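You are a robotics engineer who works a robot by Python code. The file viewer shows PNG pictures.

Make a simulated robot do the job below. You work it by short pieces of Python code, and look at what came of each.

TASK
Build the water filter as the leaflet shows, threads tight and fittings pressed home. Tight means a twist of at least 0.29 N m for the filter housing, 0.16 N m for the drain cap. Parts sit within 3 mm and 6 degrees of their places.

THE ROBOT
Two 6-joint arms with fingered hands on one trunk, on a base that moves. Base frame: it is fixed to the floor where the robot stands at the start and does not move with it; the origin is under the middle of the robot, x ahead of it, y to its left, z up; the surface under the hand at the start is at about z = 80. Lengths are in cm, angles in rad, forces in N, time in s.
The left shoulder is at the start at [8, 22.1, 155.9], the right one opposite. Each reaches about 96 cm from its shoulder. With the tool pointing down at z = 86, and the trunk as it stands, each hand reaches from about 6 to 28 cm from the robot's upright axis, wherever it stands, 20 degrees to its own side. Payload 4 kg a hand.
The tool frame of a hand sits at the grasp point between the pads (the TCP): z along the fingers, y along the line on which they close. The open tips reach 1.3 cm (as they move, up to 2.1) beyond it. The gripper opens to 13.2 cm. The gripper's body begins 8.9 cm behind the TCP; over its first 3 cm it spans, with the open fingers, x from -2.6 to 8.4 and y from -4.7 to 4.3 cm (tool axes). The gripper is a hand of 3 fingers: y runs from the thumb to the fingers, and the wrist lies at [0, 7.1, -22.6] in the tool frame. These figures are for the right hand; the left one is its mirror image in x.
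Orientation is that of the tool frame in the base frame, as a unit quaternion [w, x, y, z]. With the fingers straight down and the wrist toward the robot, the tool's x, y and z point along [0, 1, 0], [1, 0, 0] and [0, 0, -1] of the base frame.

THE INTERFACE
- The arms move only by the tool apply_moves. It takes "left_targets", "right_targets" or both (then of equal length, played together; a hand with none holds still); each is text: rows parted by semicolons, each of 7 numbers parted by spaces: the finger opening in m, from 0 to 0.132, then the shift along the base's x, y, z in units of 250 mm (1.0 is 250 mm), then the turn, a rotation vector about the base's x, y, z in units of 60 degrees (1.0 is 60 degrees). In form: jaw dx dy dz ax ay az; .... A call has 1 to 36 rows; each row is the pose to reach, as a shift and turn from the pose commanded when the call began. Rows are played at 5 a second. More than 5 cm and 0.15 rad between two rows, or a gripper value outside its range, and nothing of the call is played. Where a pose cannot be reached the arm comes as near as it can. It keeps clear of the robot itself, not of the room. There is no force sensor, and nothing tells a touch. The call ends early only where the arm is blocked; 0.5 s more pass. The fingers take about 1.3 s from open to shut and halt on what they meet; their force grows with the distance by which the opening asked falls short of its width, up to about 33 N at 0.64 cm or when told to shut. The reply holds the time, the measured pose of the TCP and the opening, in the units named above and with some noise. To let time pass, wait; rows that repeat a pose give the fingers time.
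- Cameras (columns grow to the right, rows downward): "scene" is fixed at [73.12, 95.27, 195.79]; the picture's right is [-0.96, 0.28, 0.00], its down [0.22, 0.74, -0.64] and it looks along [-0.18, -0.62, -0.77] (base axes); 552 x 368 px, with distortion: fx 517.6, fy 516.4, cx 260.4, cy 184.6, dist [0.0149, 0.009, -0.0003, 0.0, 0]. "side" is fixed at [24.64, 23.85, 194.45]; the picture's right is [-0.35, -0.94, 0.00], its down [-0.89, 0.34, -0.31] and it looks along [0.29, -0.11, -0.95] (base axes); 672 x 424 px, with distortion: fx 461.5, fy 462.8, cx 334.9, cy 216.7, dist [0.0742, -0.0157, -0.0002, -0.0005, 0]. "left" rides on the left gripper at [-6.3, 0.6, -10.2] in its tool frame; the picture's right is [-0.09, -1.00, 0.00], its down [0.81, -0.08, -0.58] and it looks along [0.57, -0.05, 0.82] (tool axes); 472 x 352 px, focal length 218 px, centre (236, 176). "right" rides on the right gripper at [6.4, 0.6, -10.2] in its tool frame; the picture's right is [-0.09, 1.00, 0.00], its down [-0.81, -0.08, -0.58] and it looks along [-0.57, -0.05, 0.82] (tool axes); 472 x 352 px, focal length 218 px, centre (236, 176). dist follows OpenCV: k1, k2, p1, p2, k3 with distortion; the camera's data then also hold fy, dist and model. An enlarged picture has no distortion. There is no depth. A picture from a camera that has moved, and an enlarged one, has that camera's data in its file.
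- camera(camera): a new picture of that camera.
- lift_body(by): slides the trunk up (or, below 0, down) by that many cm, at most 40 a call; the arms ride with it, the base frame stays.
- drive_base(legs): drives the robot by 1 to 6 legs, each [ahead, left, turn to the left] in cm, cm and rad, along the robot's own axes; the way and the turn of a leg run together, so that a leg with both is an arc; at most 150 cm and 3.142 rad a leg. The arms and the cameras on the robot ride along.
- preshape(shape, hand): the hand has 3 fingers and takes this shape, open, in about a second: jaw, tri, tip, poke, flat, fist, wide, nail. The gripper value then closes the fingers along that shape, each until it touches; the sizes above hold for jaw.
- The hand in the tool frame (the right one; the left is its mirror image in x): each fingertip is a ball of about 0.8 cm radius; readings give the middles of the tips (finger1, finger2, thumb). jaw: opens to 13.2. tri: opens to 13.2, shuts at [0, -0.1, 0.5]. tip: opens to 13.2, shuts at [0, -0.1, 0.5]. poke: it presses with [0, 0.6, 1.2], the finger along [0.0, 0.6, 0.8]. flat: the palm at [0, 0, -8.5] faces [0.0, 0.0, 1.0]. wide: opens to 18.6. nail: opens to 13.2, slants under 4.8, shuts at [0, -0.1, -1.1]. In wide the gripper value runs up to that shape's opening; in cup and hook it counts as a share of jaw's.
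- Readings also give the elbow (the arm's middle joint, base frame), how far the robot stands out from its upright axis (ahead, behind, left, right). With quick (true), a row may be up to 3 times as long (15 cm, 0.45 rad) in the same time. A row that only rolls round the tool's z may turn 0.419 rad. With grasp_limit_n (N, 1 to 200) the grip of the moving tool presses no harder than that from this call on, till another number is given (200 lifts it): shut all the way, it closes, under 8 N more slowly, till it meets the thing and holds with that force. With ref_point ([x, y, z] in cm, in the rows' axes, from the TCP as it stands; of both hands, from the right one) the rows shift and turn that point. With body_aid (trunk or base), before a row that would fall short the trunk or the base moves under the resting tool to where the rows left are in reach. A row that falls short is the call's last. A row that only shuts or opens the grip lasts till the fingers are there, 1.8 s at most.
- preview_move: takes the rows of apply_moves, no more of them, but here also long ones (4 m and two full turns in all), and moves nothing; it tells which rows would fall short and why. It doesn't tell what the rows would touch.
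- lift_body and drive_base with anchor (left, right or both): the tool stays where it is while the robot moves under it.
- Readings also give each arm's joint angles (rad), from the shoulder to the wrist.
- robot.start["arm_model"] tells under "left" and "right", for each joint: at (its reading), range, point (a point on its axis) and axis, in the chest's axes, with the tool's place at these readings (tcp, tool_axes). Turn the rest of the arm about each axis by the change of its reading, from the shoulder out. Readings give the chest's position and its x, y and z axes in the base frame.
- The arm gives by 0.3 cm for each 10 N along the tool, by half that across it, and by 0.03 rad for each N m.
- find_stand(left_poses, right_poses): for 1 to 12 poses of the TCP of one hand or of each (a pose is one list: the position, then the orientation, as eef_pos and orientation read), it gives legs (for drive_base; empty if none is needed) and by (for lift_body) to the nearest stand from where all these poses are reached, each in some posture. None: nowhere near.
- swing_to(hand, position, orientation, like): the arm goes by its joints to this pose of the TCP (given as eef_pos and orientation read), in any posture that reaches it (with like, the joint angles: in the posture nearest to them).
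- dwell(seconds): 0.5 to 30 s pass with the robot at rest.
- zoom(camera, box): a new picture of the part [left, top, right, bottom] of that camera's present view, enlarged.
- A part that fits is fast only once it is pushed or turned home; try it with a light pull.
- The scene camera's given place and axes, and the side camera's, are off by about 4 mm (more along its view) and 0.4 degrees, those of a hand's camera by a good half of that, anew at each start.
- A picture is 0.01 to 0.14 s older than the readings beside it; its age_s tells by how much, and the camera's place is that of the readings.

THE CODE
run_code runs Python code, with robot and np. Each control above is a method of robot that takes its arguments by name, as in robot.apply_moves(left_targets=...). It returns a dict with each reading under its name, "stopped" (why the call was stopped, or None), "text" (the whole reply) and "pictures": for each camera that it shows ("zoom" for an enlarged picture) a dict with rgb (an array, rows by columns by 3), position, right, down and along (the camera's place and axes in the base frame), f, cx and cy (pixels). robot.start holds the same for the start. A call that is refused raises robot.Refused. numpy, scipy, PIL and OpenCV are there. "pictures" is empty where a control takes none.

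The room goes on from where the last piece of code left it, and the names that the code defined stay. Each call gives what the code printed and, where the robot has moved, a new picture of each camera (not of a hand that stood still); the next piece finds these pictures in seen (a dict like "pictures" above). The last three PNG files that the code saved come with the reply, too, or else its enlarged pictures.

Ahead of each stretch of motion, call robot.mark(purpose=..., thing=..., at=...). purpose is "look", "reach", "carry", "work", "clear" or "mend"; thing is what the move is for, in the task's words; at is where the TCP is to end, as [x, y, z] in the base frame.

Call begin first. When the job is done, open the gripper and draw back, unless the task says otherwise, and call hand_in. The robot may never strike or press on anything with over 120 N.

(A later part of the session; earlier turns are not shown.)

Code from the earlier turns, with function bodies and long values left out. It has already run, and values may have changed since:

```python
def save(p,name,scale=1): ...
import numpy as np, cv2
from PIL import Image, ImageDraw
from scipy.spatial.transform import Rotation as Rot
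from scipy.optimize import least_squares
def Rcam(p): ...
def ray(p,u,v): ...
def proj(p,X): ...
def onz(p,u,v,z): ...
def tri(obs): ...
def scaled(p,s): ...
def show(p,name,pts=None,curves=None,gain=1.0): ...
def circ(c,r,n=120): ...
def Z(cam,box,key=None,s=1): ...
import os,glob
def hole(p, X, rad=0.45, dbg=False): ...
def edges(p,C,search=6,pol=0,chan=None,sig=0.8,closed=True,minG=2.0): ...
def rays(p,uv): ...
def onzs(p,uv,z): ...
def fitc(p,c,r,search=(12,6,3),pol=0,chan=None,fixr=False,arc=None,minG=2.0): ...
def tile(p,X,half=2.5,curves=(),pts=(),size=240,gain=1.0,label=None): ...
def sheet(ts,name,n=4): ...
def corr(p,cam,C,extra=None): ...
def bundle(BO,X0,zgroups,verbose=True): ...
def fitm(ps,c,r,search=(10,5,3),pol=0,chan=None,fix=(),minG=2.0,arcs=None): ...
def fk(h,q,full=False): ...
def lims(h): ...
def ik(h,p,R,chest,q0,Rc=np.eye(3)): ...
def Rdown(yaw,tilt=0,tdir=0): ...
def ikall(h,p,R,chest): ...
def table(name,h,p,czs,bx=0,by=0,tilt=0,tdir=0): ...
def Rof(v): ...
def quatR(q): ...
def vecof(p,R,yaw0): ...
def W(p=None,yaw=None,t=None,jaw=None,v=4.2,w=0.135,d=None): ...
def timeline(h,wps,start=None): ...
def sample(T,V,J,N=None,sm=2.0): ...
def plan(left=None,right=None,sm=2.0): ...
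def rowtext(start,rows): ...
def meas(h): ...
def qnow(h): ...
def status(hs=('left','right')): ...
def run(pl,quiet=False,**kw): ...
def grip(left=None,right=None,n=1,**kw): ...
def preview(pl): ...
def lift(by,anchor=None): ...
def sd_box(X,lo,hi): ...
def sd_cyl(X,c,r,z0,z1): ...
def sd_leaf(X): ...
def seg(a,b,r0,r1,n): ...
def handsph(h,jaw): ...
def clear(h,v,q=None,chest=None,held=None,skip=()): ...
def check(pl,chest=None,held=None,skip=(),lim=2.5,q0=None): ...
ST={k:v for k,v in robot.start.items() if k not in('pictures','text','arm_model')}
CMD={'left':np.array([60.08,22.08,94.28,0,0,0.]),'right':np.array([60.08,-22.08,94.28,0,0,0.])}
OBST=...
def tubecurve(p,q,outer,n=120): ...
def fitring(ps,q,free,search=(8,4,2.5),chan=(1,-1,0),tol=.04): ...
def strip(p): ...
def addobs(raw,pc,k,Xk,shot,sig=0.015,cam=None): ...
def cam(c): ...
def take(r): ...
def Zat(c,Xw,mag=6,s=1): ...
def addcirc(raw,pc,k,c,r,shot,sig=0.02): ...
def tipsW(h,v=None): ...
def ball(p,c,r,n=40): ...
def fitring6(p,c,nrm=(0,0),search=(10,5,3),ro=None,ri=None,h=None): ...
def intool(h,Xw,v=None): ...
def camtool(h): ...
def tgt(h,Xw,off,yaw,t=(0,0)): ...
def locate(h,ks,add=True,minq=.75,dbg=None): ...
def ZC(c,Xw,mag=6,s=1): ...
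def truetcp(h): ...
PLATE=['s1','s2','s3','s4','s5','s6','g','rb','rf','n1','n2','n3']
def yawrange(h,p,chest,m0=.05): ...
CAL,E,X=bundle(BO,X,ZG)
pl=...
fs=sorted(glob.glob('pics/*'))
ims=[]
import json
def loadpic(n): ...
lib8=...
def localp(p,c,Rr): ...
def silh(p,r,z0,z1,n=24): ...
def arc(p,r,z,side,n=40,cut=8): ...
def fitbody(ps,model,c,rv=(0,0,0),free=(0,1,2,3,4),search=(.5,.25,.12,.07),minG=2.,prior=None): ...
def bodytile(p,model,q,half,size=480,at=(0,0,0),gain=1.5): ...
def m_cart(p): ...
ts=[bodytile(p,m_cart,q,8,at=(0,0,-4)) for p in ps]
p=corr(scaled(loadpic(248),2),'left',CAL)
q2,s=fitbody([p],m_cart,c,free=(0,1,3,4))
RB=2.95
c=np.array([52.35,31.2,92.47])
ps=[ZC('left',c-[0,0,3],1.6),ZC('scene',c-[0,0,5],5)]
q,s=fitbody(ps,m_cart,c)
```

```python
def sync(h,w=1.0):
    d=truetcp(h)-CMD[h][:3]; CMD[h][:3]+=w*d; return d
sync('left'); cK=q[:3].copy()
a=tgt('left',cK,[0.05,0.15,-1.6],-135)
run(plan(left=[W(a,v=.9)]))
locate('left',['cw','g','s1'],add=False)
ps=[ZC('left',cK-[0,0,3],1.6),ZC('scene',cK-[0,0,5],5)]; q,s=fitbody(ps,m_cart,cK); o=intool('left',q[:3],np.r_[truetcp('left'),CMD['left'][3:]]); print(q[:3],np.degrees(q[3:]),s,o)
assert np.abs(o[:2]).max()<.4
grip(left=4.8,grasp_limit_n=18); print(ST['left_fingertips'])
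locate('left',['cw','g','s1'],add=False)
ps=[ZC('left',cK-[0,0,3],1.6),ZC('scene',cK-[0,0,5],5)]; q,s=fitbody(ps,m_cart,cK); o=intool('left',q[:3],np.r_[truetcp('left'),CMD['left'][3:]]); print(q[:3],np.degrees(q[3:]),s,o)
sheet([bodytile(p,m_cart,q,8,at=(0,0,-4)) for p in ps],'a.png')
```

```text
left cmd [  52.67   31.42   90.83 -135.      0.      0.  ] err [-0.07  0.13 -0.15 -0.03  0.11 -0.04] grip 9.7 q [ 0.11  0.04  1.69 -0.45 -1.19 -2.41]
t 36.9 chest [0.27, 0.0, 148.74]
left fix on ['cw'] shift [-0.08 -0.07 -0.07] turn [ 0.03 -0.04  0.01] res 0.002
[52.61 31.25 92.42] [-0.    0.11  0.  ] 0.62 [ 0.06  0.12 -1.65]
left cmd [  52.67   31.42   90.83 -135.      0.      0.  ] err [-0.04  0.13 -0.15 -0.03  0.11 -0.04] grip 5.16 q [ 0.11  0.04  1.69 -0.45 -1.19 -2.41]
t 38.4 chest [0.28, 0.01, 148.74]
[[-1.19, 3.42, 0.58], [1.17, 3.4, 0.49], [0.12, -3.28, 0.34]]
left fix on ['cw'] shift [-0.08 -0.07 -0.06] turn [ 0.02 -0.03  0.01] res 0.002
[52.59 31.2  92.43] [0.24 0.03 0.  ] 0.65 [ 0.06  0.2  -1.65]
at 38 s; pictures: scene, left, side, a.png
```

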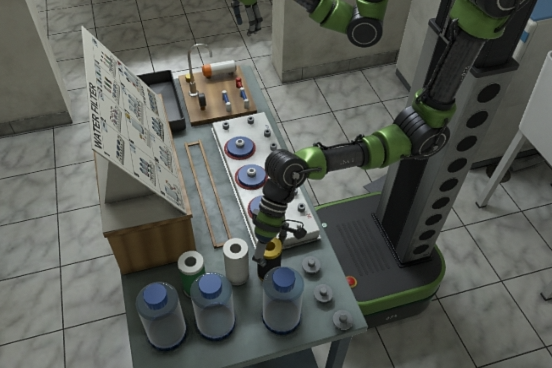

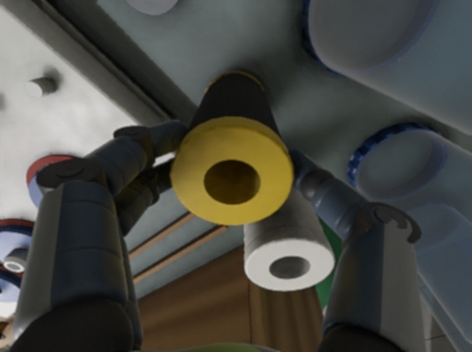

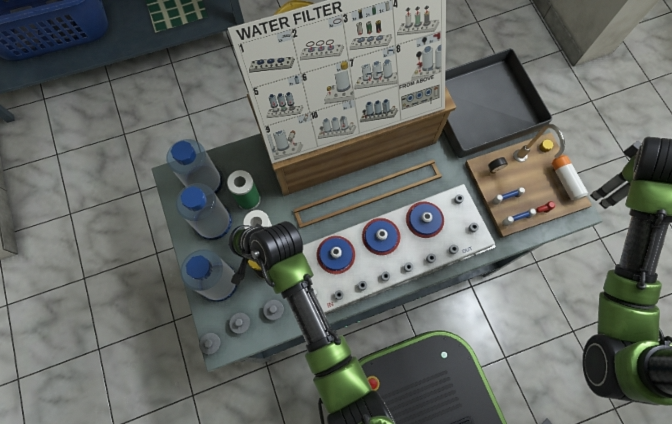

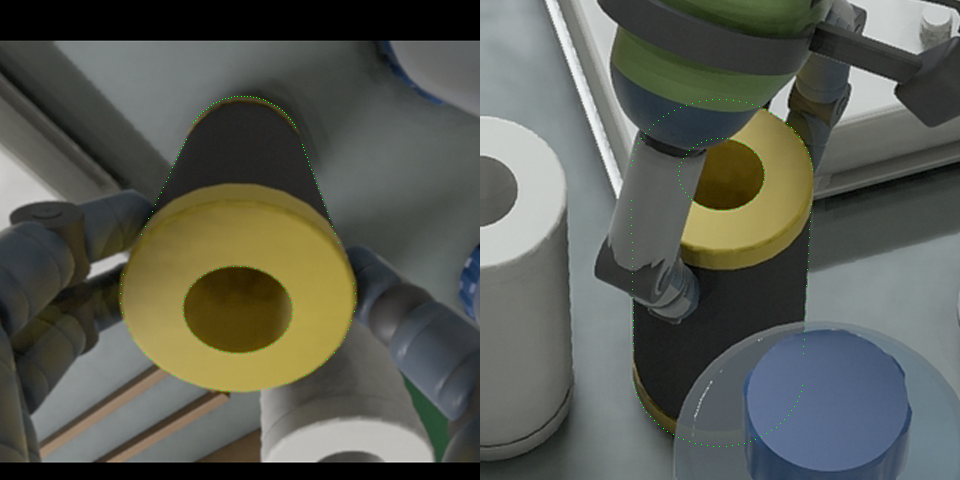

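```python
offK=o.copy(); del OBST['ck']
heldC=seg([0,.2,0],[0,.2,8],3,3,5); heldC=np.vstack([heldC,np.c_[circ([0,.2,10.4],2.6,10),np.full(10,.4)]])
a=tgt('left',[*X['n3'][:2],88.2+12.47],offK,-160)
pl=plan(left=[W(d=[0,0,3],v=1.5),W(d=[0,-.5,7.5],v=3),W([50.5,22,102],-140,v=3.3),W([*a[:2]+[0,5],102],-158,v=3.6),W([*a[:2],101.3],-160,v=2),W(a,v=1.2)])
check(pl,held=heldC,lim=2.5)
robot.mark(purpose='carry',thing='black cartridge',at=[49.2,-9.6,96.2])
run(pl)
def seecart(k,ztop,ks=PLATE,name='a.png'):
    locate('left',ks,add=False); c=truetcp('left')+Rof(CMD['left'])@offK
    ps=[ZC('left',c-[0,0,3],1.6),ZC('scene',c-[0,0,6],5)]; q,s=fitbody(ps,m_cart,c)
    bot=q[:3]+Rot.from_rotvec(q[3:]).apply([0,0,-12.47])
    print('top',q[:3],'tilt',np.degrees(q[3:5]),s,'bottom-nipple',bot-X[k],'top-nipple',q[:3]-X[k],'tcp-cmd',truetcp('left')-CMD['left'][:3],'in tool',intool('left',q[:3],np.r_[truetcp('left'),CMD['left'][3:]]))
    sheet([bodytile(p,m_cart,q,9,at=(0,0,-6)) for p in ps],name); return q,bot
q,bot=seecart('n3',100.7)
```

```text
left rows 22 ikerr 0.00 margin 0.38 (row 14 joint 4) maxdq 0.08 qend [-0.77  0.31  1.58 -0.62 -1.55 -2.12] {'table': (0.1, 0, 41), 'cw': (2.1, 4, 41), 'n3k': (1.0, 21, 41)}
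arm-arm 14.6
left cmd [  49.35   -9.49   99.02 -160.      0.      0.  ] err [ 0.04  0.09 -0.13 -0.05  0.23  0.12] grip 5.08 q [-0.78  0.3   1.59 -0.62 -1.55 -2.12]
t 43.9 chest [0.26, -0.18, 148.79]
left fix on ['s5', 's6'] shift [-0.08 -0.03 -0.  ] turn [-0.   -0.07  0.02] res 0.007
top [ 49.23  -9.61 100.46] tilt [-0.33 -0.24] 0.82 bottom-nipple [ 0.1  -0.07  1.03] top-nipple [ 0.05  0.   13.5 ] tcp-cmd [ 0.06  0.02 -0.11] in tool [ 0.07  0.21 -1.55]
at 44 s; pictures: scene, left, side, a.png
```

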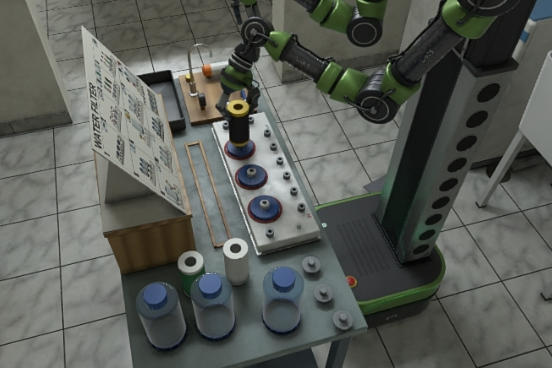

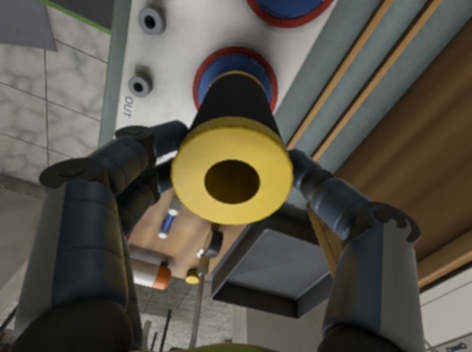

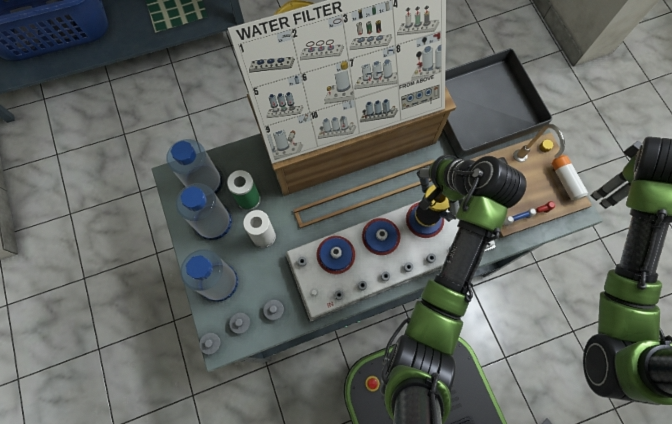

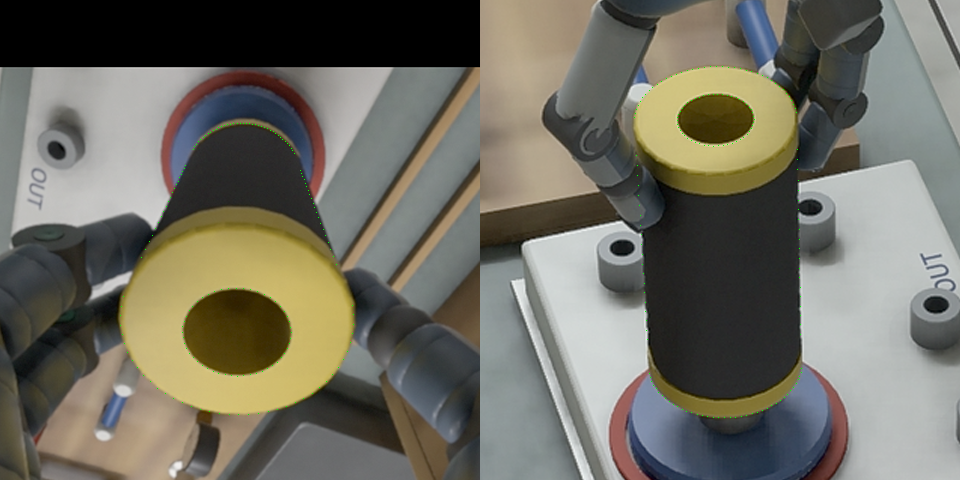

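```python
d=X['n3']-bot
run(plan(left=[W(d=[d[0]*.8,d[1]*.8,-.7],v=.7),W(d=[0,0,(85.36-bot[2])+.7-.35],v=.6)],sm=1.5))
q,bot=seecart('n3',97.83)
```

```text
left cmd [  49.27   -9.43   96.04 -160.      0.      0.  ] err [ 0.03  0.11  0.1  -0.05  0.16  0.03] grip 5.08 q [-0.78  0.29  1.54 -0.62 -1.49 -2.08]
t 45.7 chest [0.22, -0.18, 148.8]
left fix on ['s5', 's6'] shift [-0.09 -0.06  0.05] turn [-0.02 -0.08 -0.  ] res 0.007
top [49.09 -9.51 97.8 ] tilt [ 0.04 -0.42] 0.82 bottom-nipple [-0.    0.11 -1.64] top-nipple [-0.09  0.1  10.83] tcp-cmd [-0.01  0.05  0.1 ] in tool [ 0.06  0.2  -1.66]
at 46 s; pictures: scene, left, side, a.png
```

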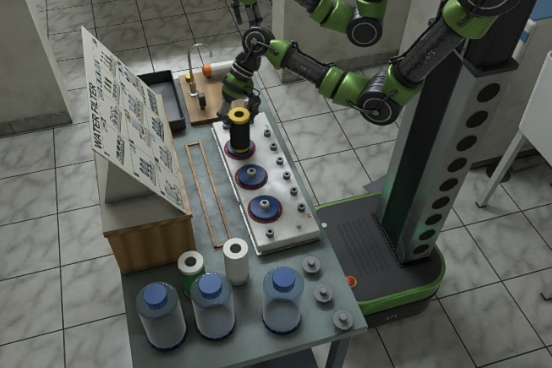

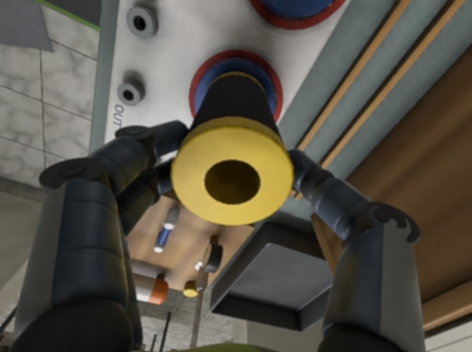

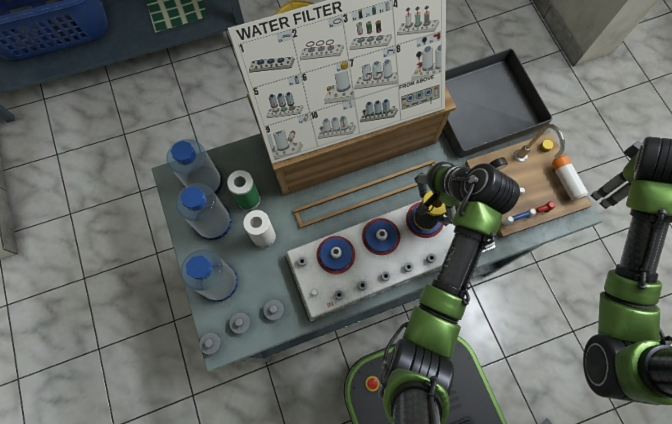

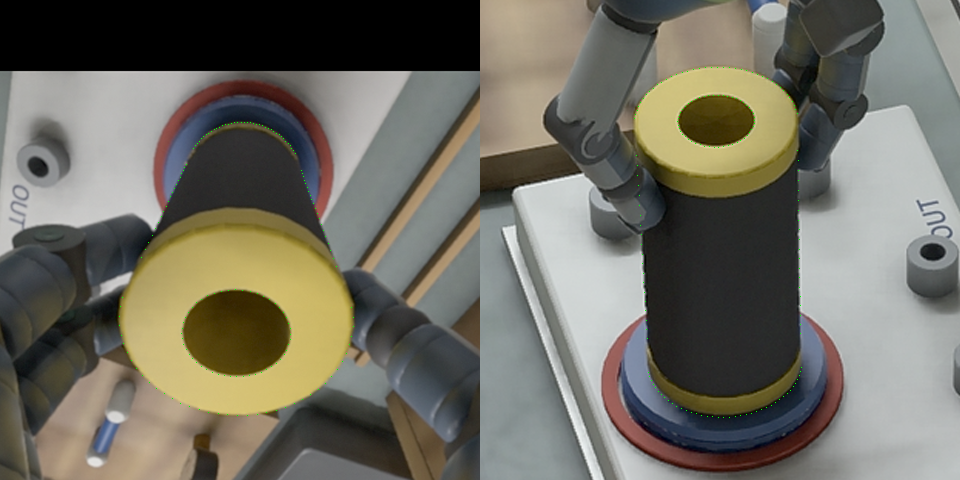

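```python
robot.mark(purpose='clear',thing='black cartridge',at=[49.2,-9.5,102])
grip(left=8.8,quiet=True)
X['t3']=np.r_[X['n3'][:2],97.82]; OBST['t3']=('cyl',X['t3'],3,84,97.82)
a=tgt('left',X['cg']+[0,0,3.0],[0.05,0.18,0],-130)
pl=plan(left=[W(d=[0,0,5],v=2),W([53,0,103],-152,v=3.6),W([62,24,102.5],-135,v=4),W([*a[:2],99.5],-130,v=2.6),W(a,v=1.6)])
check(pl,lim=3)
robot.mark(purpose='reach',thing='green cartridge',at=[71.4,30.3,90.8])
run(pl)
def lookcart(k,ks):
    locate('left',ks,add=False); c=X[k]
    ps=[ZC('left',c-[0,0,3],1.6),ZC('scene',c-[0,0,5],5)]; q,s=fitbody(ps,m_cart,c); o=intool('left',q[:3],np.r_[truetcp('left'),CMD['left'][3:]])
    print('cart',q[:3]-c,np.degrees(q[3:5]),s,'in tool',o,'tcp-cmd',truetcp('left')-CMD['left'][:3]); sheet([bodytile(p,m_cart,q,8,at=(0,0,-4)) for p in ps],'a.png'); return q,o
q,o=lookcart('cg',['cg','cw'])
```

```text
left rows 21 ikerr 0.00 margin 0.38 (row 5 joint 4) maxdq 0.13 qend [ 0.05  0.62  0.98 -0.54 -1.15 -2.21] {'box': (2.8, 16, 0), 'lip': (2.3, 16, 0), 'leaf': (2.7, 16, 0), 'cg': (2.5, 20, 0), 'h1': (2.0, 20, 21), 't3': (1.1, 0, 2)}
arm-arm 14.7
left cmd [  71.44   30.36   95.47 -130.      0.      0.  ] err [ 0.19  0.1  -0.16  0.12  0.15  0.07] grip 8.75 q [ 0.05  0.6   1.01 -0.55 -1.16 -2.21]
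t 52.2 chest [0.31, 0.06, 148.98]
left fix on ['cg'] shift [-0.07 -0.11  0.  ] turn [-0.   -0.04 -0.01] res 0.003
cart [-0.   -0.03 -0.06] [ 0.17 -0.14] 0.74 in tool [0.04 0.2  2.92] tcp-cmd [ 0.02 -0.02 -0.14]
at 52 s; pictures: scene, left, side, a.png
```

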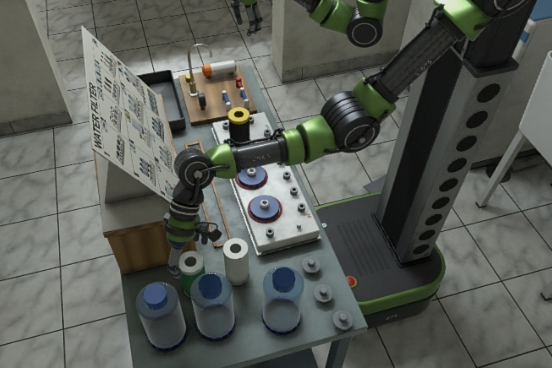

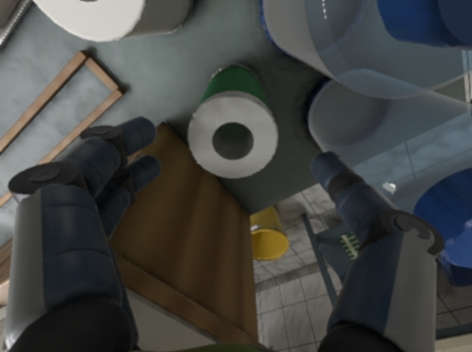

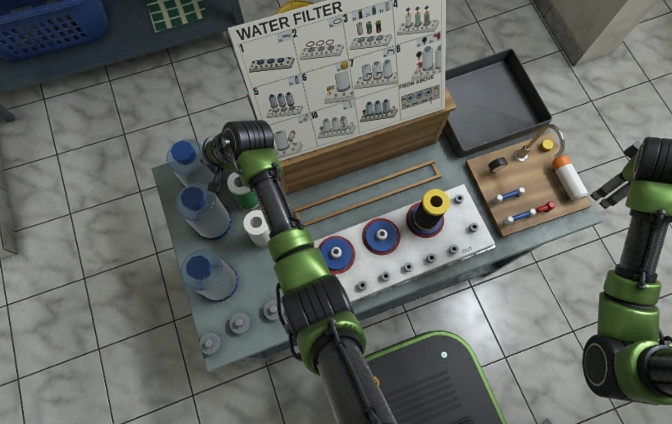

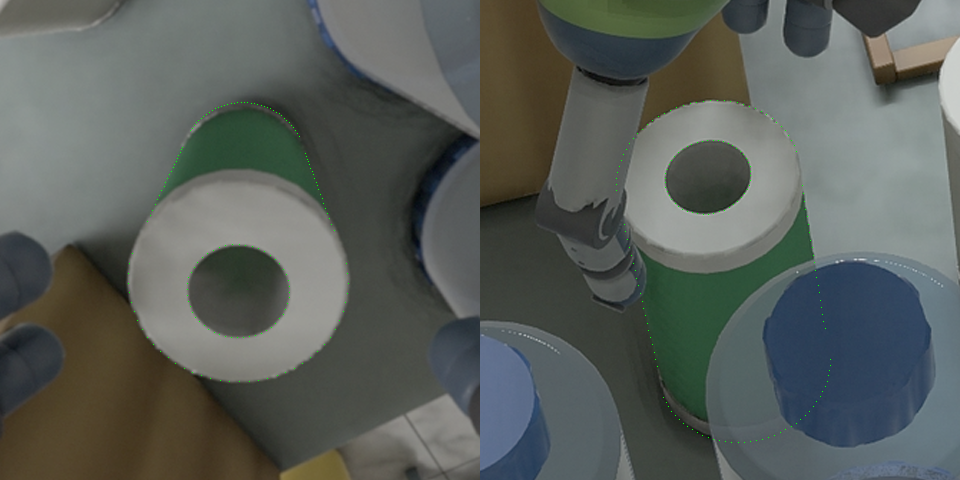

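```python
pl=plan(left=[W(d=[0,0,-4.5],v=1.3)]); check(pl,lim=2)
run(pl)
q,o=lookcart('cg',['cw'])
assert np.abs(o[:2]).max()<.45
grip(left=4.8,grasp_limit_n=18)
q,o=lookcart('cg',['cw'])
```

```text
left rows 6 ikerr 0.00 margin 0.76 (row 5 joint 2) maxdq 0.05 qend [ 0.05  0.65  0.8  -0.59 -1.02 -2.11] {'cg': (1.1, 4, 2), 'h1': (1.9, 5, 24)}
arm-arm 38.5
left cmd [  71.44   30.36   90.97 -130.      0.      0.  ] err [ 0.08  0.15 -0.26  0.12  0.15  0.07] grip 8.75 q [ 0.05  0.63  0.83 -0.59 -1.03 -2.12]
t 54.1 chest [0.3, 0.06, 148.98]
left no fix
cart [-0.01  0.05  0.08] [ 0.3  -0.61] 0.48 in tool [-0.11  0.25 -1.74] tcp-cmd [ 0.16  0.01 -0.16]
left cmd [  71.44   30.36   90.97 -130.      0.      0.  ] err [ 0.09  0.17 -0.28  0.12  0.19  0.18] grip 5.16 q [ 0.05  0.63  0.83 -0.59 -1.03 -2.12]
t 55.8 chest [0.32, 0.06, 148.98]
left no fix
cart [-0.12  0.07  0.19] [ 0.3  -0.83] 0.5 in tool [-0.2   0.35 -1.88] tcp-cmd [ 0.18  0.04 -0.19]
at 56 s; pictures: scene, left, side, a.png
```

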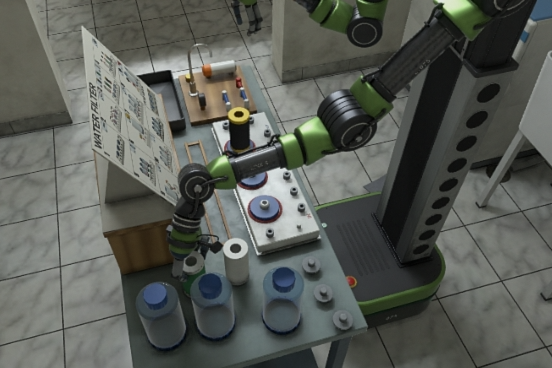

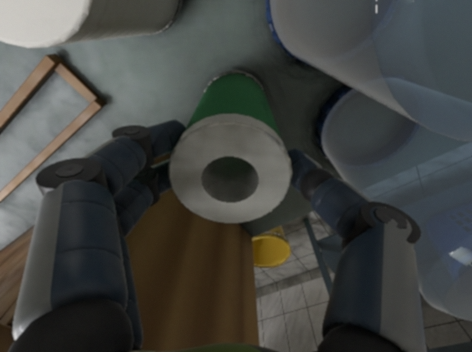

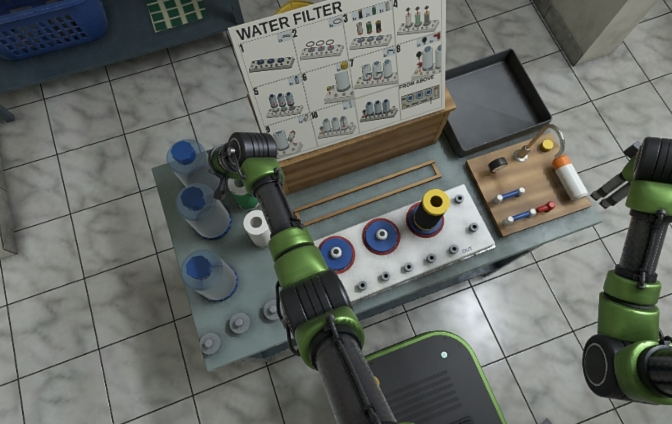

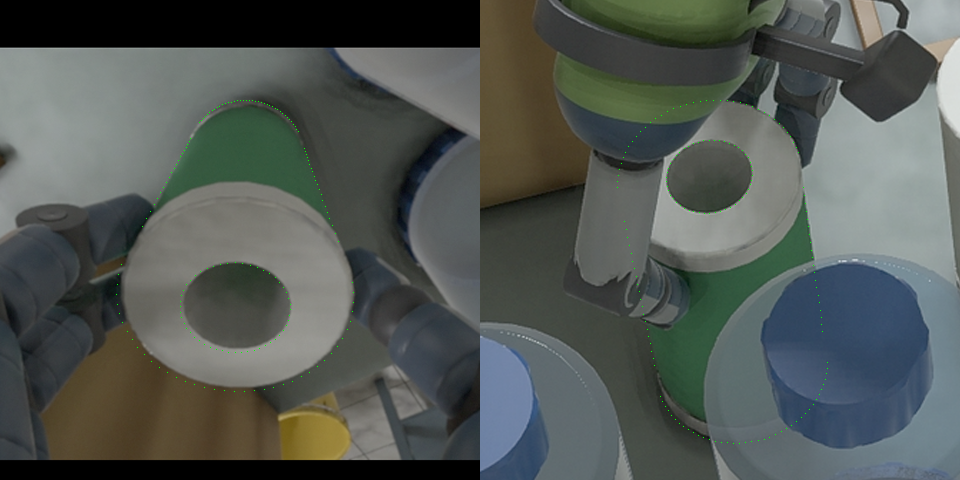

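```python
del OBST['cg']; offK=np.array([.06,.2,-1.55])
a=tgt('left',[*X['n2'][:2],88.2+12.47],offK,-155)
pl=plan(left=[W(d=[0,0,3],v=1.5),W(d=[-.5,.3,12.5],v=3.4),W([62,27,106.6],-135,v=3.3),W([*a[:2]+[1.5,3],103.5],-153,v=3.6),W([*a[:2],101.5],-155,v=2),W(a,v=1.2)])
check(pl,held=heldC,lim=3)
robot.mark(purpose='carry',thing='green cartridge',at=[49,2.4,96.2])
run(pl)
q,bot=seecart('n2',100.7)
```

```text
left rows 22 ikerr 0.00 margin 0.38 (row 16 joint 4) maxdq 0.14 qend [-0.58  0.12  1.83 -0.58 -1.54 -2.24] {'table': (0.2, 0, 41), 'cw': (2.9, 10, 48), 'h1': (2.7, 1, 24), 'h2': (2.7, 5, 41), 'n2': (2.7, 21, 41), 'n2k': (1.1, 21, 41)}
arm-arm 24.4
left cmd [  49.11    2.49   99.12 -155.      0.      0.  ] err [ 0.06  0.02 -0.12 -0.09  0.22  0.13] grip 5.14 q [-0.58  0.12  1.84 -0.58 -1.55 -2.24]
t 60.6 chest [0.2, -0.04, 148.84]
left fix on ['s3', 's4'] shift [-0.01 -0.03 -0.01] turn [-0.01 -0.02  0.01] res 0.003
top [ 48.93   2.41 100.58] tilt [ 0.21 -0.75] 0.83 bottom-nipple [0.13 0.11 1.15] top-nipple [-0.03  0.06 13.62] tcp-cmd [ 0.13  0.01 -0.11] in tool [-0.05  0.33 -1.57]
at 61 s; pictures: scene, left, side, a.png
```

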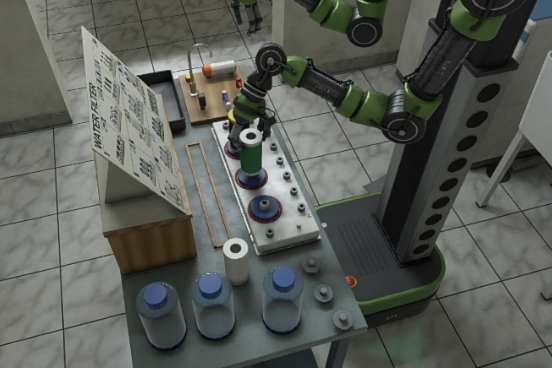

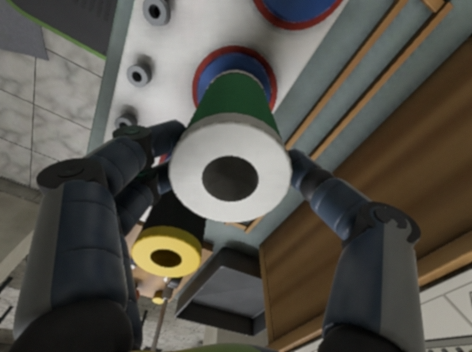

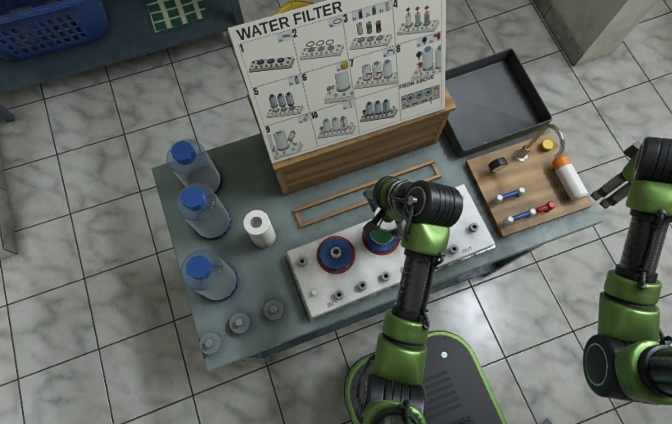

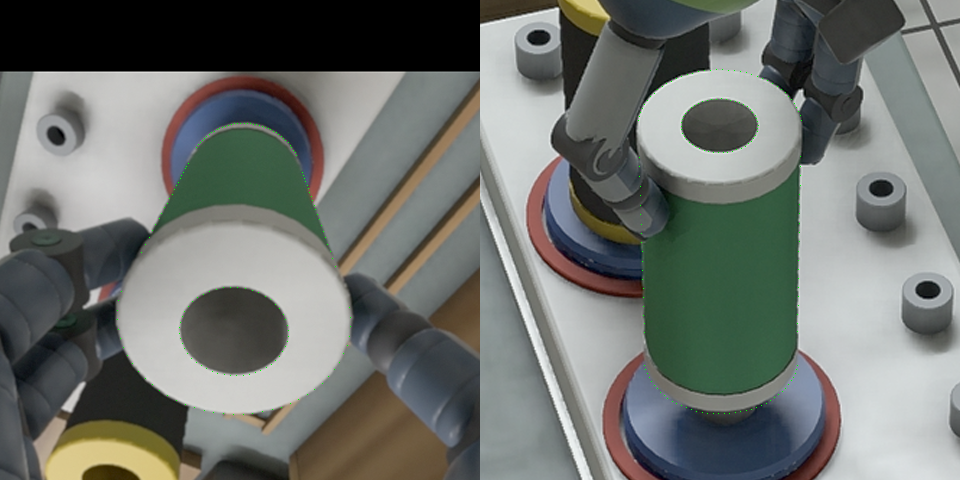

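```python
d=X['n2']-bot
run(plan(left=[W(d=[d[0]*.7,d[1]*.9,-.7],v=.7),W(d=[0,0,(85.36-bot[2])+.7-.35],v=.6)],sm=1.5))
q,bot=seecart('n2',97.83,name='b.png')
assert q[2]<98.0
robot.mark(purpose='clear',thing='green cartridge',at=[49,2.4,102])
grip(left=8.8,quiet=True)
X['t2']=np.r_[X['n2'][:2],97.82]; OBST['t2']=('cyl',X['t2'],3,84,97.82)
a=tgt('left',X['cw']+[0,0,3.0],[0.05,0.2,0],-135)
pl=plan(left=[W(d=[0,0,5],v=2),W([52,11,102.5],-148,v=3.6),W([*a[:2]+[-.5,-1.5],99.5],-136,v=3.8),W(a,-135,v=1.6)])
check(pl,lim=3)
robot.mark(purpose='reach',thing='white cartridge',at=[60.5,29.7,90.8])
run(pl)
q,o=lookcart('cw',['cw','g'])
```

```text
left cmd [  49.02    2.39   96.02 -155.      0.      0.  ] err [ 0.07 -0.02  0.23  0.    0.1  -0.06] grip 5.14 q [-0.58  0.1   1.78 -0.58 -1.48 -2.19]
t 62.3 chest [0.17, -0.06, 148.86]
left fix on ['s3', 's4'] shift [-0.1  -0.04 -0.03] turn [ 0.01 -0.07  0.02] res 0.007
top [48.75  2.25 97.83] tilt [ 0.08 -0.54] 0.81 bottom-nipple [-0.09 -0.09 -1.6 ] top-nipple [-0.21 -0.1  10.87] tcp-cmd [ 0.02 -0.07  0.19] in tool [-0.05  0.3  -1.62]
left rows 15 ikerr 0.00 margin 0.41 (row 4 joint 4) maxdq 0.08 qend [ 0.06  0.27  1.53 -0.46 -1.28 -2.4 ] {'cw': (2.5, 14, 0), 'h2': (2.8, 14, 21), 't2': (1.2, 0, 2)}
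arm-arm 24.3
left cmd [  60.55   29.77   95.47 -135.      0.      0.  ] err [-0.13  0.19 -0.31  0.18 -0.02  0.26] grip 8.75 q [ 0.06  0.26  1.55 -0.46 -1.28 -2.4 ]
t 67.1 chest [0.25, 0.01, 148.79]
left fix on ['cw', 'g'] shift [-0.06 -0.09  0.12] turn [-0.   -0.07 -0.02] res 0.003
cart [-0.   -0.02 -0.04] [-0.31  0.05] 0.71 in tool [0.15 0.19 2.86] tcp-cmd [-0.07  0.05 -0.19]
at 67 s; pictures: scene, left, side, b.png, a.png
```

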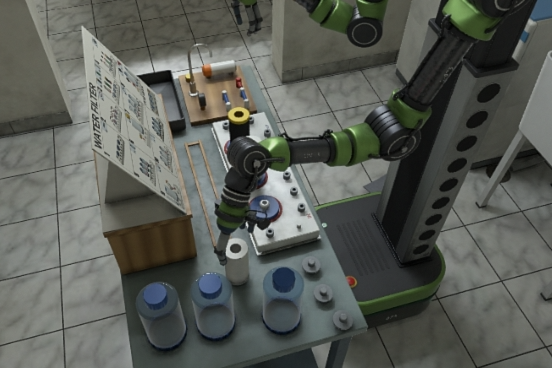

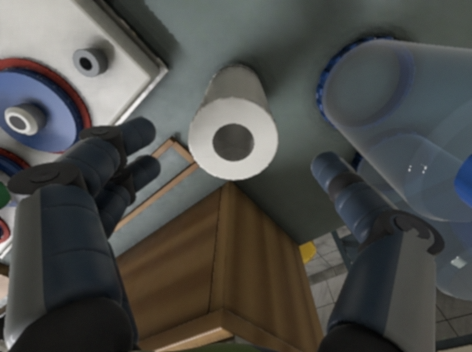

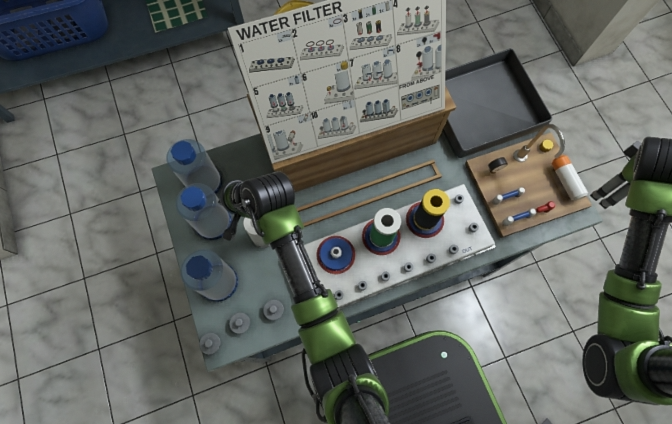

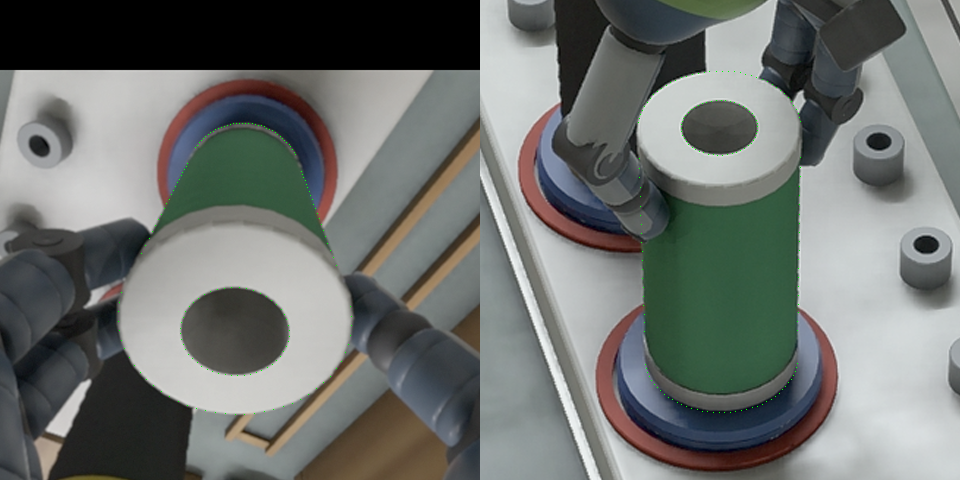

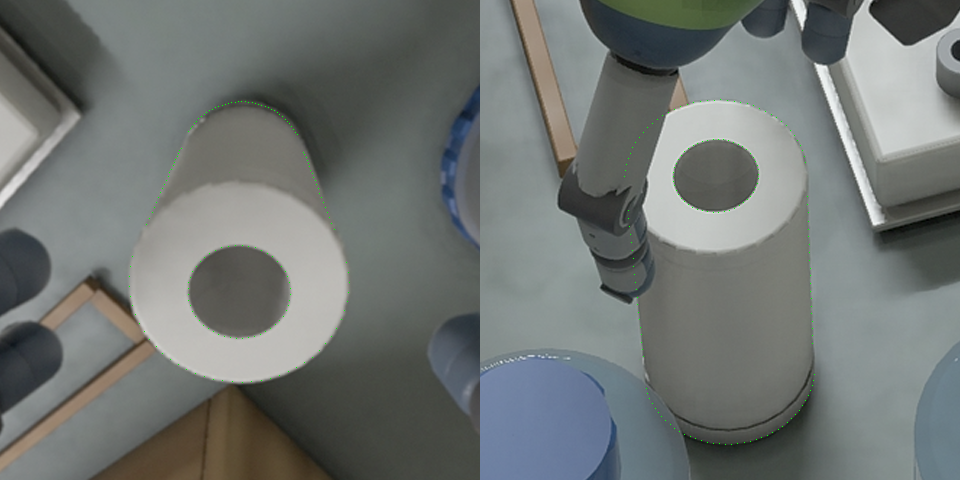

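```python
run(plan(left=[W(d=[.05,-.05,-4.45],v=1.3)]),quiet=True)
q,o=lookcart('cw',['g','n1'])
assert np.abs(o[:2]).max()<.45
grip(left=4.8,grasp_limit_n=18)
assert 5.0<ST['left_grip_width']<5.4
del OBST['cw']; offK=np.array([.03,.25,-1.55])
a=tgt('left',[*X['n1'][:2],88.2+12.47],offK,-148)
pl=plan(left=[W(d=[0,0,3],v=1.5),W(d=[-.5,-.5,7],v=3.2),W([*a[:2]+[1.5,2.5],101.8],-146,v=3.4),W([*a[:2],100.8],-148,v=2),W(a,v=1.2)])
check(pl,held=heldC,lim=3)
robot.mark(purpose='carry',thing='white cartridge',at=[48.7,14.3,96.2])
run(pl)
q,bot=seecart('n1',100.7)
```

```text
left fix on ['g'] shift [ 0.08 -0.16  0.11] turn [-0.05 -0.02 -0.05] res 0.003
cart [-0.   -0.01 -0.01] [-0.26  0.08] 0.72 in tool [-0.02  0.21 -1.57] tcp-cmd [ 0.    0.   -0.13]
left cmd [  60.6    29.72   91.02 -135.      0.      0.  ] err [ 0.1   0.12 -0.17  0.18 -0.02  0.26] grip 5.12 q [ 0.06  0.26  1.42 -0.48 -1.17 -2.34]
t 70.2 chest [0.24, -0.0, 148.79]
left rows 14 ikerr 0.00 margin 0.46 (row 10 joint 4) maxdq 0.08 qend [-0.31  0.01  1.98 -0.51 -1.5  -2.36] {'table': (0.3, 0, 41), 'n1': (2.7, 13, 41), 'n1k': (1.1, 13, 41)}
arm-arm 28.6
left cmd [  48.91   14.47   99.12 -148.      0.      0.  ] err [-0.05 -0.05 -0.14 -0.05 -0.04  0.16] grip 5.14 q [-0.31 -0.    1.99 -0.51 -1.5  -2.36]
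t 73.5 chest [0.18, -0.14, 148.94]
left fix on ['s2', 's3', 'g'] shift [-0.01 -0.08  0.07] turn [-0.04 -0.03 -0.03] res 0.002
top [ 48.66  14.32 100.6 ] tilt [ 0.38 -0.44] 0.69 bottom-nipple [0.05 0.09 1.17] top-nipple [-0.05  0.01 13.64] tcp-cmd [ 0.02 -0.   -0.14] in tool [-0.01  0.3  -1.62]
at 73 s; pictures: scene, left, side, a.png
```

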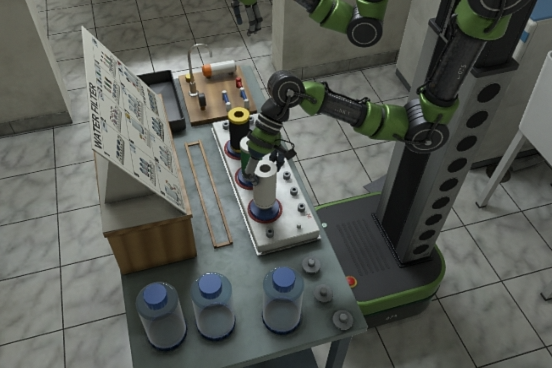

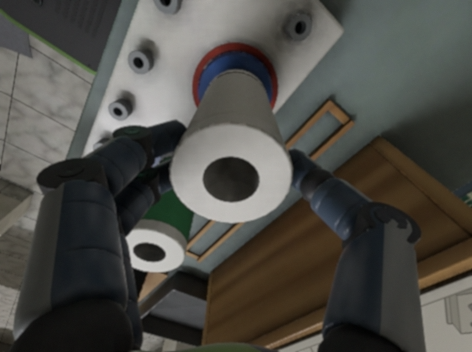

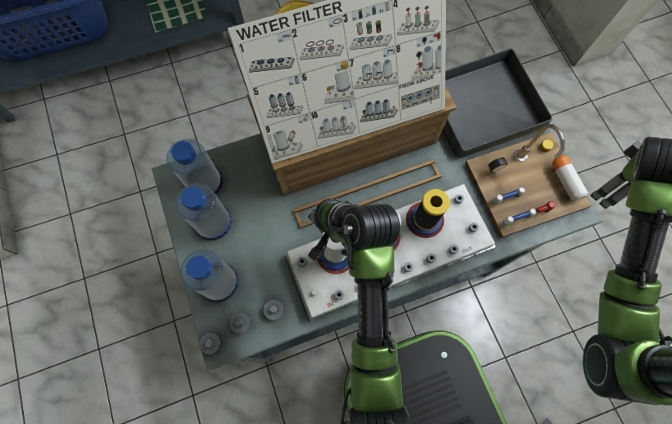

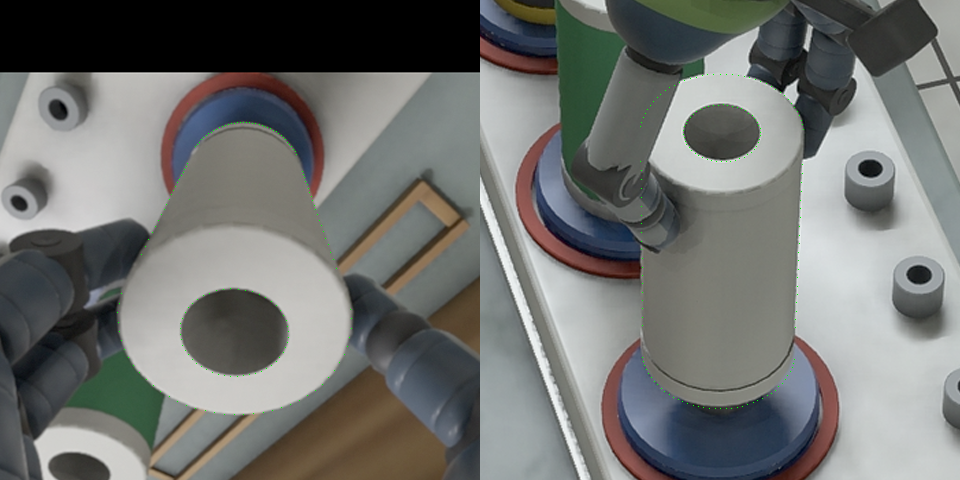

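```python
run(plan(left=[W(d=[.04,-.05,-.7],v=.7),W(d=[0,0,(85.36-bot[2])+.7-.35],v=.6)],sm=1.5))
q,bot=seecart('n1',97.83,name='b.png')
ts=[]
for k in('p1','p2','p3'):
    ps=[ZC('side',X[k]),ZC('scene',X[k])]
    print(k,'disc',fitm(ps,X[k],2.38,search=(3,2),minG=1),'knob top',fitm(ps,X[k]+[0,0,1.65],.62,search=(4,3,2),minG=.6))
    if k=='p2':
        for p in ps: ts.append(tile(p,X[k],3.5,[circ(X[k],2.38),circ(X[k]+[0,0,1.65],.62),circ(X[k],.9)],size=550,gain=1.6))
sheet(ts,'a.png')
```

```text
left cmd [  48.95   14.42   96.   -148.      0.      0.  ] err [ 0.15 -0.09  0.07  0.1  -0.3   0.17] grip 5.14 q [-0.31 -0.02  1.92 -0.52 -1.43 -2.32]
t 75.1 chest [0.14, -0.14, 148.96]
left fix on ['s2', 's3', 'g'] shift [-0.1  -0.06 -0.13] turn [-0.   -0.05 -0.03] res 0.006
top [48.8  14.31 97.79] tilt [ 0.22 -0.03] 0.82 bottom-nipple [ 0.09  0.04 -1.65] top-nipple [ 0.08 -0.   10.82] tcp-cmd [0.09 0.01 0.15] in tool [-0.03  0.27 -1.63]
p1 disc (array([41.86, 32.88, 81.77,  2.38]), 0.99) knob top (array([41.88, 32.91, 83.23,  0.66]), 0.8)
p2 disc (array([41.77, 41.31, 81.78,  2.39]), 0.82) knob top (array([41.79, 41.3 , 83.23,  0.67]), 0.9)
p3 disc (array([39.8 , 49.1 , 81.76,  2.38]), 0.9) knob top (array([39.8 , 49.08, 83.23,  0.71]), 0.78)
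at 75 s; pictures: scene, left, side, b.png, a.png
```

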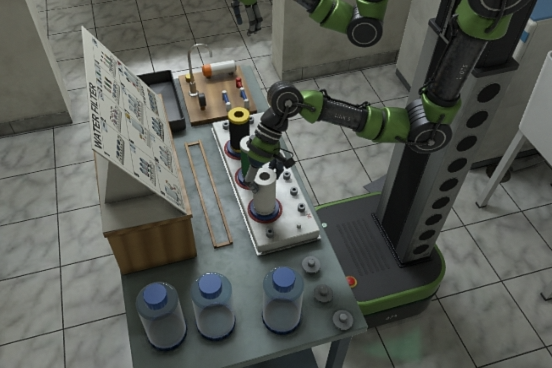

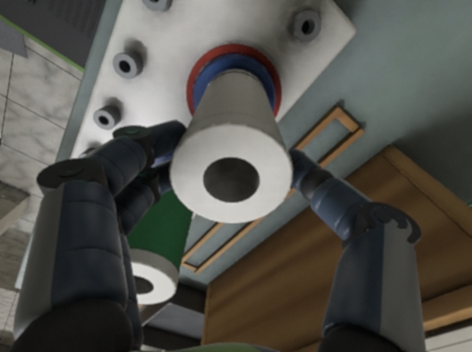

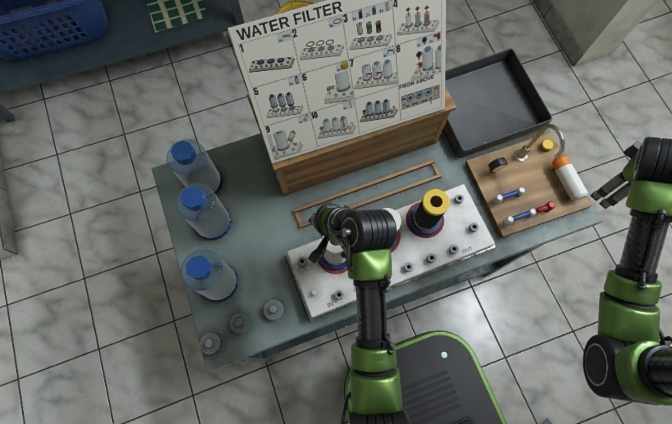

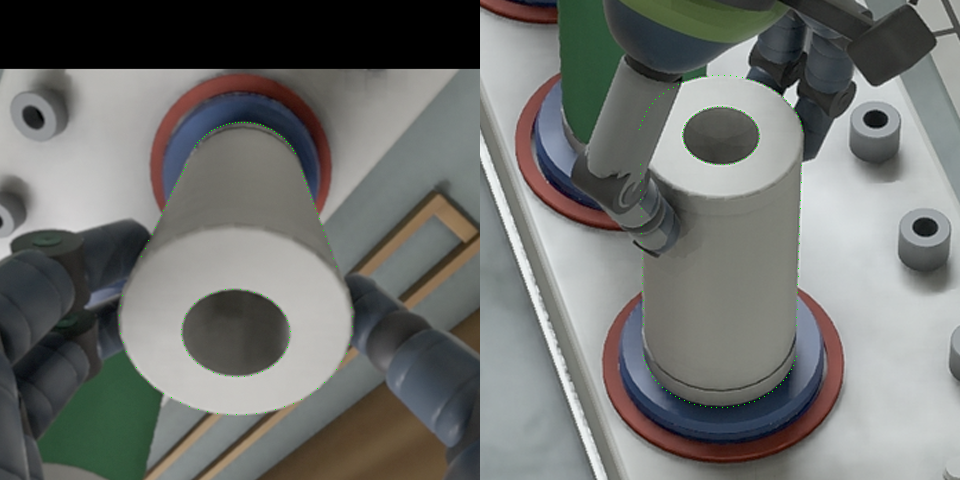

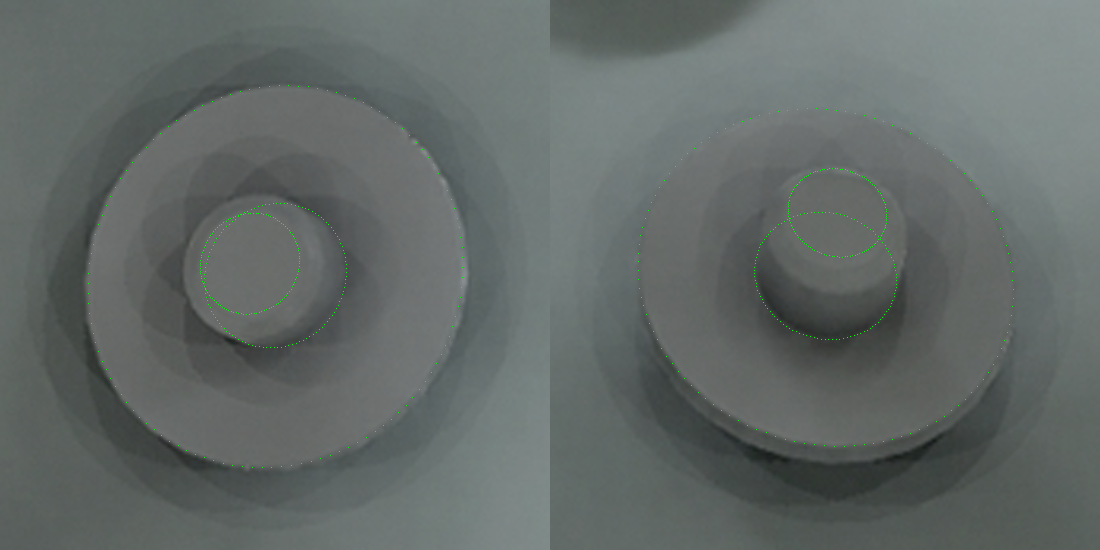

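```python
robot.mark(purpose='clear',thing='white cartridge',at=[48.8,14.3,101.5])
grip(left=8.4,quiet=True)
X['t1']=np.r_[X['n1'][:2],97.82]; OBST['t1']=('cyl',X['t1'],3,84,97.82)
def m_plug(p): return [circ([0,0,0],2.38,90),arc(p,.9,0,'near',14),arc(p,.8,1.33,'far',12,cut=25)]
a=tgt('left',X['p1']+[0,0,4.0],[0.03,0.0,0],-130)
pl=plan(left=[W(d=[0,0,5.2],v=2),W([46.5,22.5,101.5],-142,v=3.4),W([*a[:2]+[.3,-.8],91],-131,v=3.8,jaw=3.6),W(a,-130,v=1.8)])
check(pl,lim=3)
robot.mark(purpose='reach',thing='first cartridge plug',at=[41.9,32.9,83.15])
run(pl)
def lookplug(k):
    c=X[k]; p=ZC('left',c,3); q,s=fitbody([p],m_plug,c,free=(0,1,2),minG=.8); o=intool('left',q[:3],np.r_[truetcp('left'),CMD['left'][3:]])
    print('plug',q[:3]-c,s,'in tool',o,'tcp-cmd',truetcp('left')-CMD['left'][:3]); sheet([bodytile(p,m_plug,q,4,gain=1.8)],'a.png'); return q,o
q,o=lookplug('p1')
ts=[]
for k in('t1','t2','t3'):
    ps=[ZC('side',X[k]),ZC('scene',X[k])]; qq,s=fitm(ps,X[k],1.39,search=(6,3,2),fix=('r',)); print(k,qq[:3]-X[k],s)
    if s>.8: X[k]=qq[:3].copy()
    ts+=[tile(p,qq[:3],4,[circ(qq[:3],1.39)],size=200) for p in ps]
sheet(ts,'b.png',6)
```

```text
left rows 14 ikerr 0.00 margin 0.46 (row 5 joint 2) maxdq 0.08 qend [ 0.19 -0.21  1.8  -0.49 -1.07 -2.33] {'p1': (2.7, 13, 20), 'p1k': (1.7, 13, 20), 't1': (0.9, 0, 12)}
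arm-arm 28.6
left cmd [  41.84   32.9    85.77 -130.      0.      0.  ] err [ 0.05  0.02 -0.01  0.01  0.08  0.22] grip 3.6 q [ 0.18 -0.22  1.81 -0.48 -1.07 -2.33]
t 79.7 chest [0.13, -0.09, 148.94]
plug [ 0.05  0.07 -0.09] 0.78 in tool [-0.07  0.01  4.  ] tcp-cmd [ 0.13  0.01 -0.09]
t1 [0.11 0.05 0.02] 1.0
t2 [-0.12 -0.04  0.02] 1.0
t3 [-0.01  0.1  -0.  ] 1.0
at 80 s; pictures: scene, left, side, a.png, b.png
```

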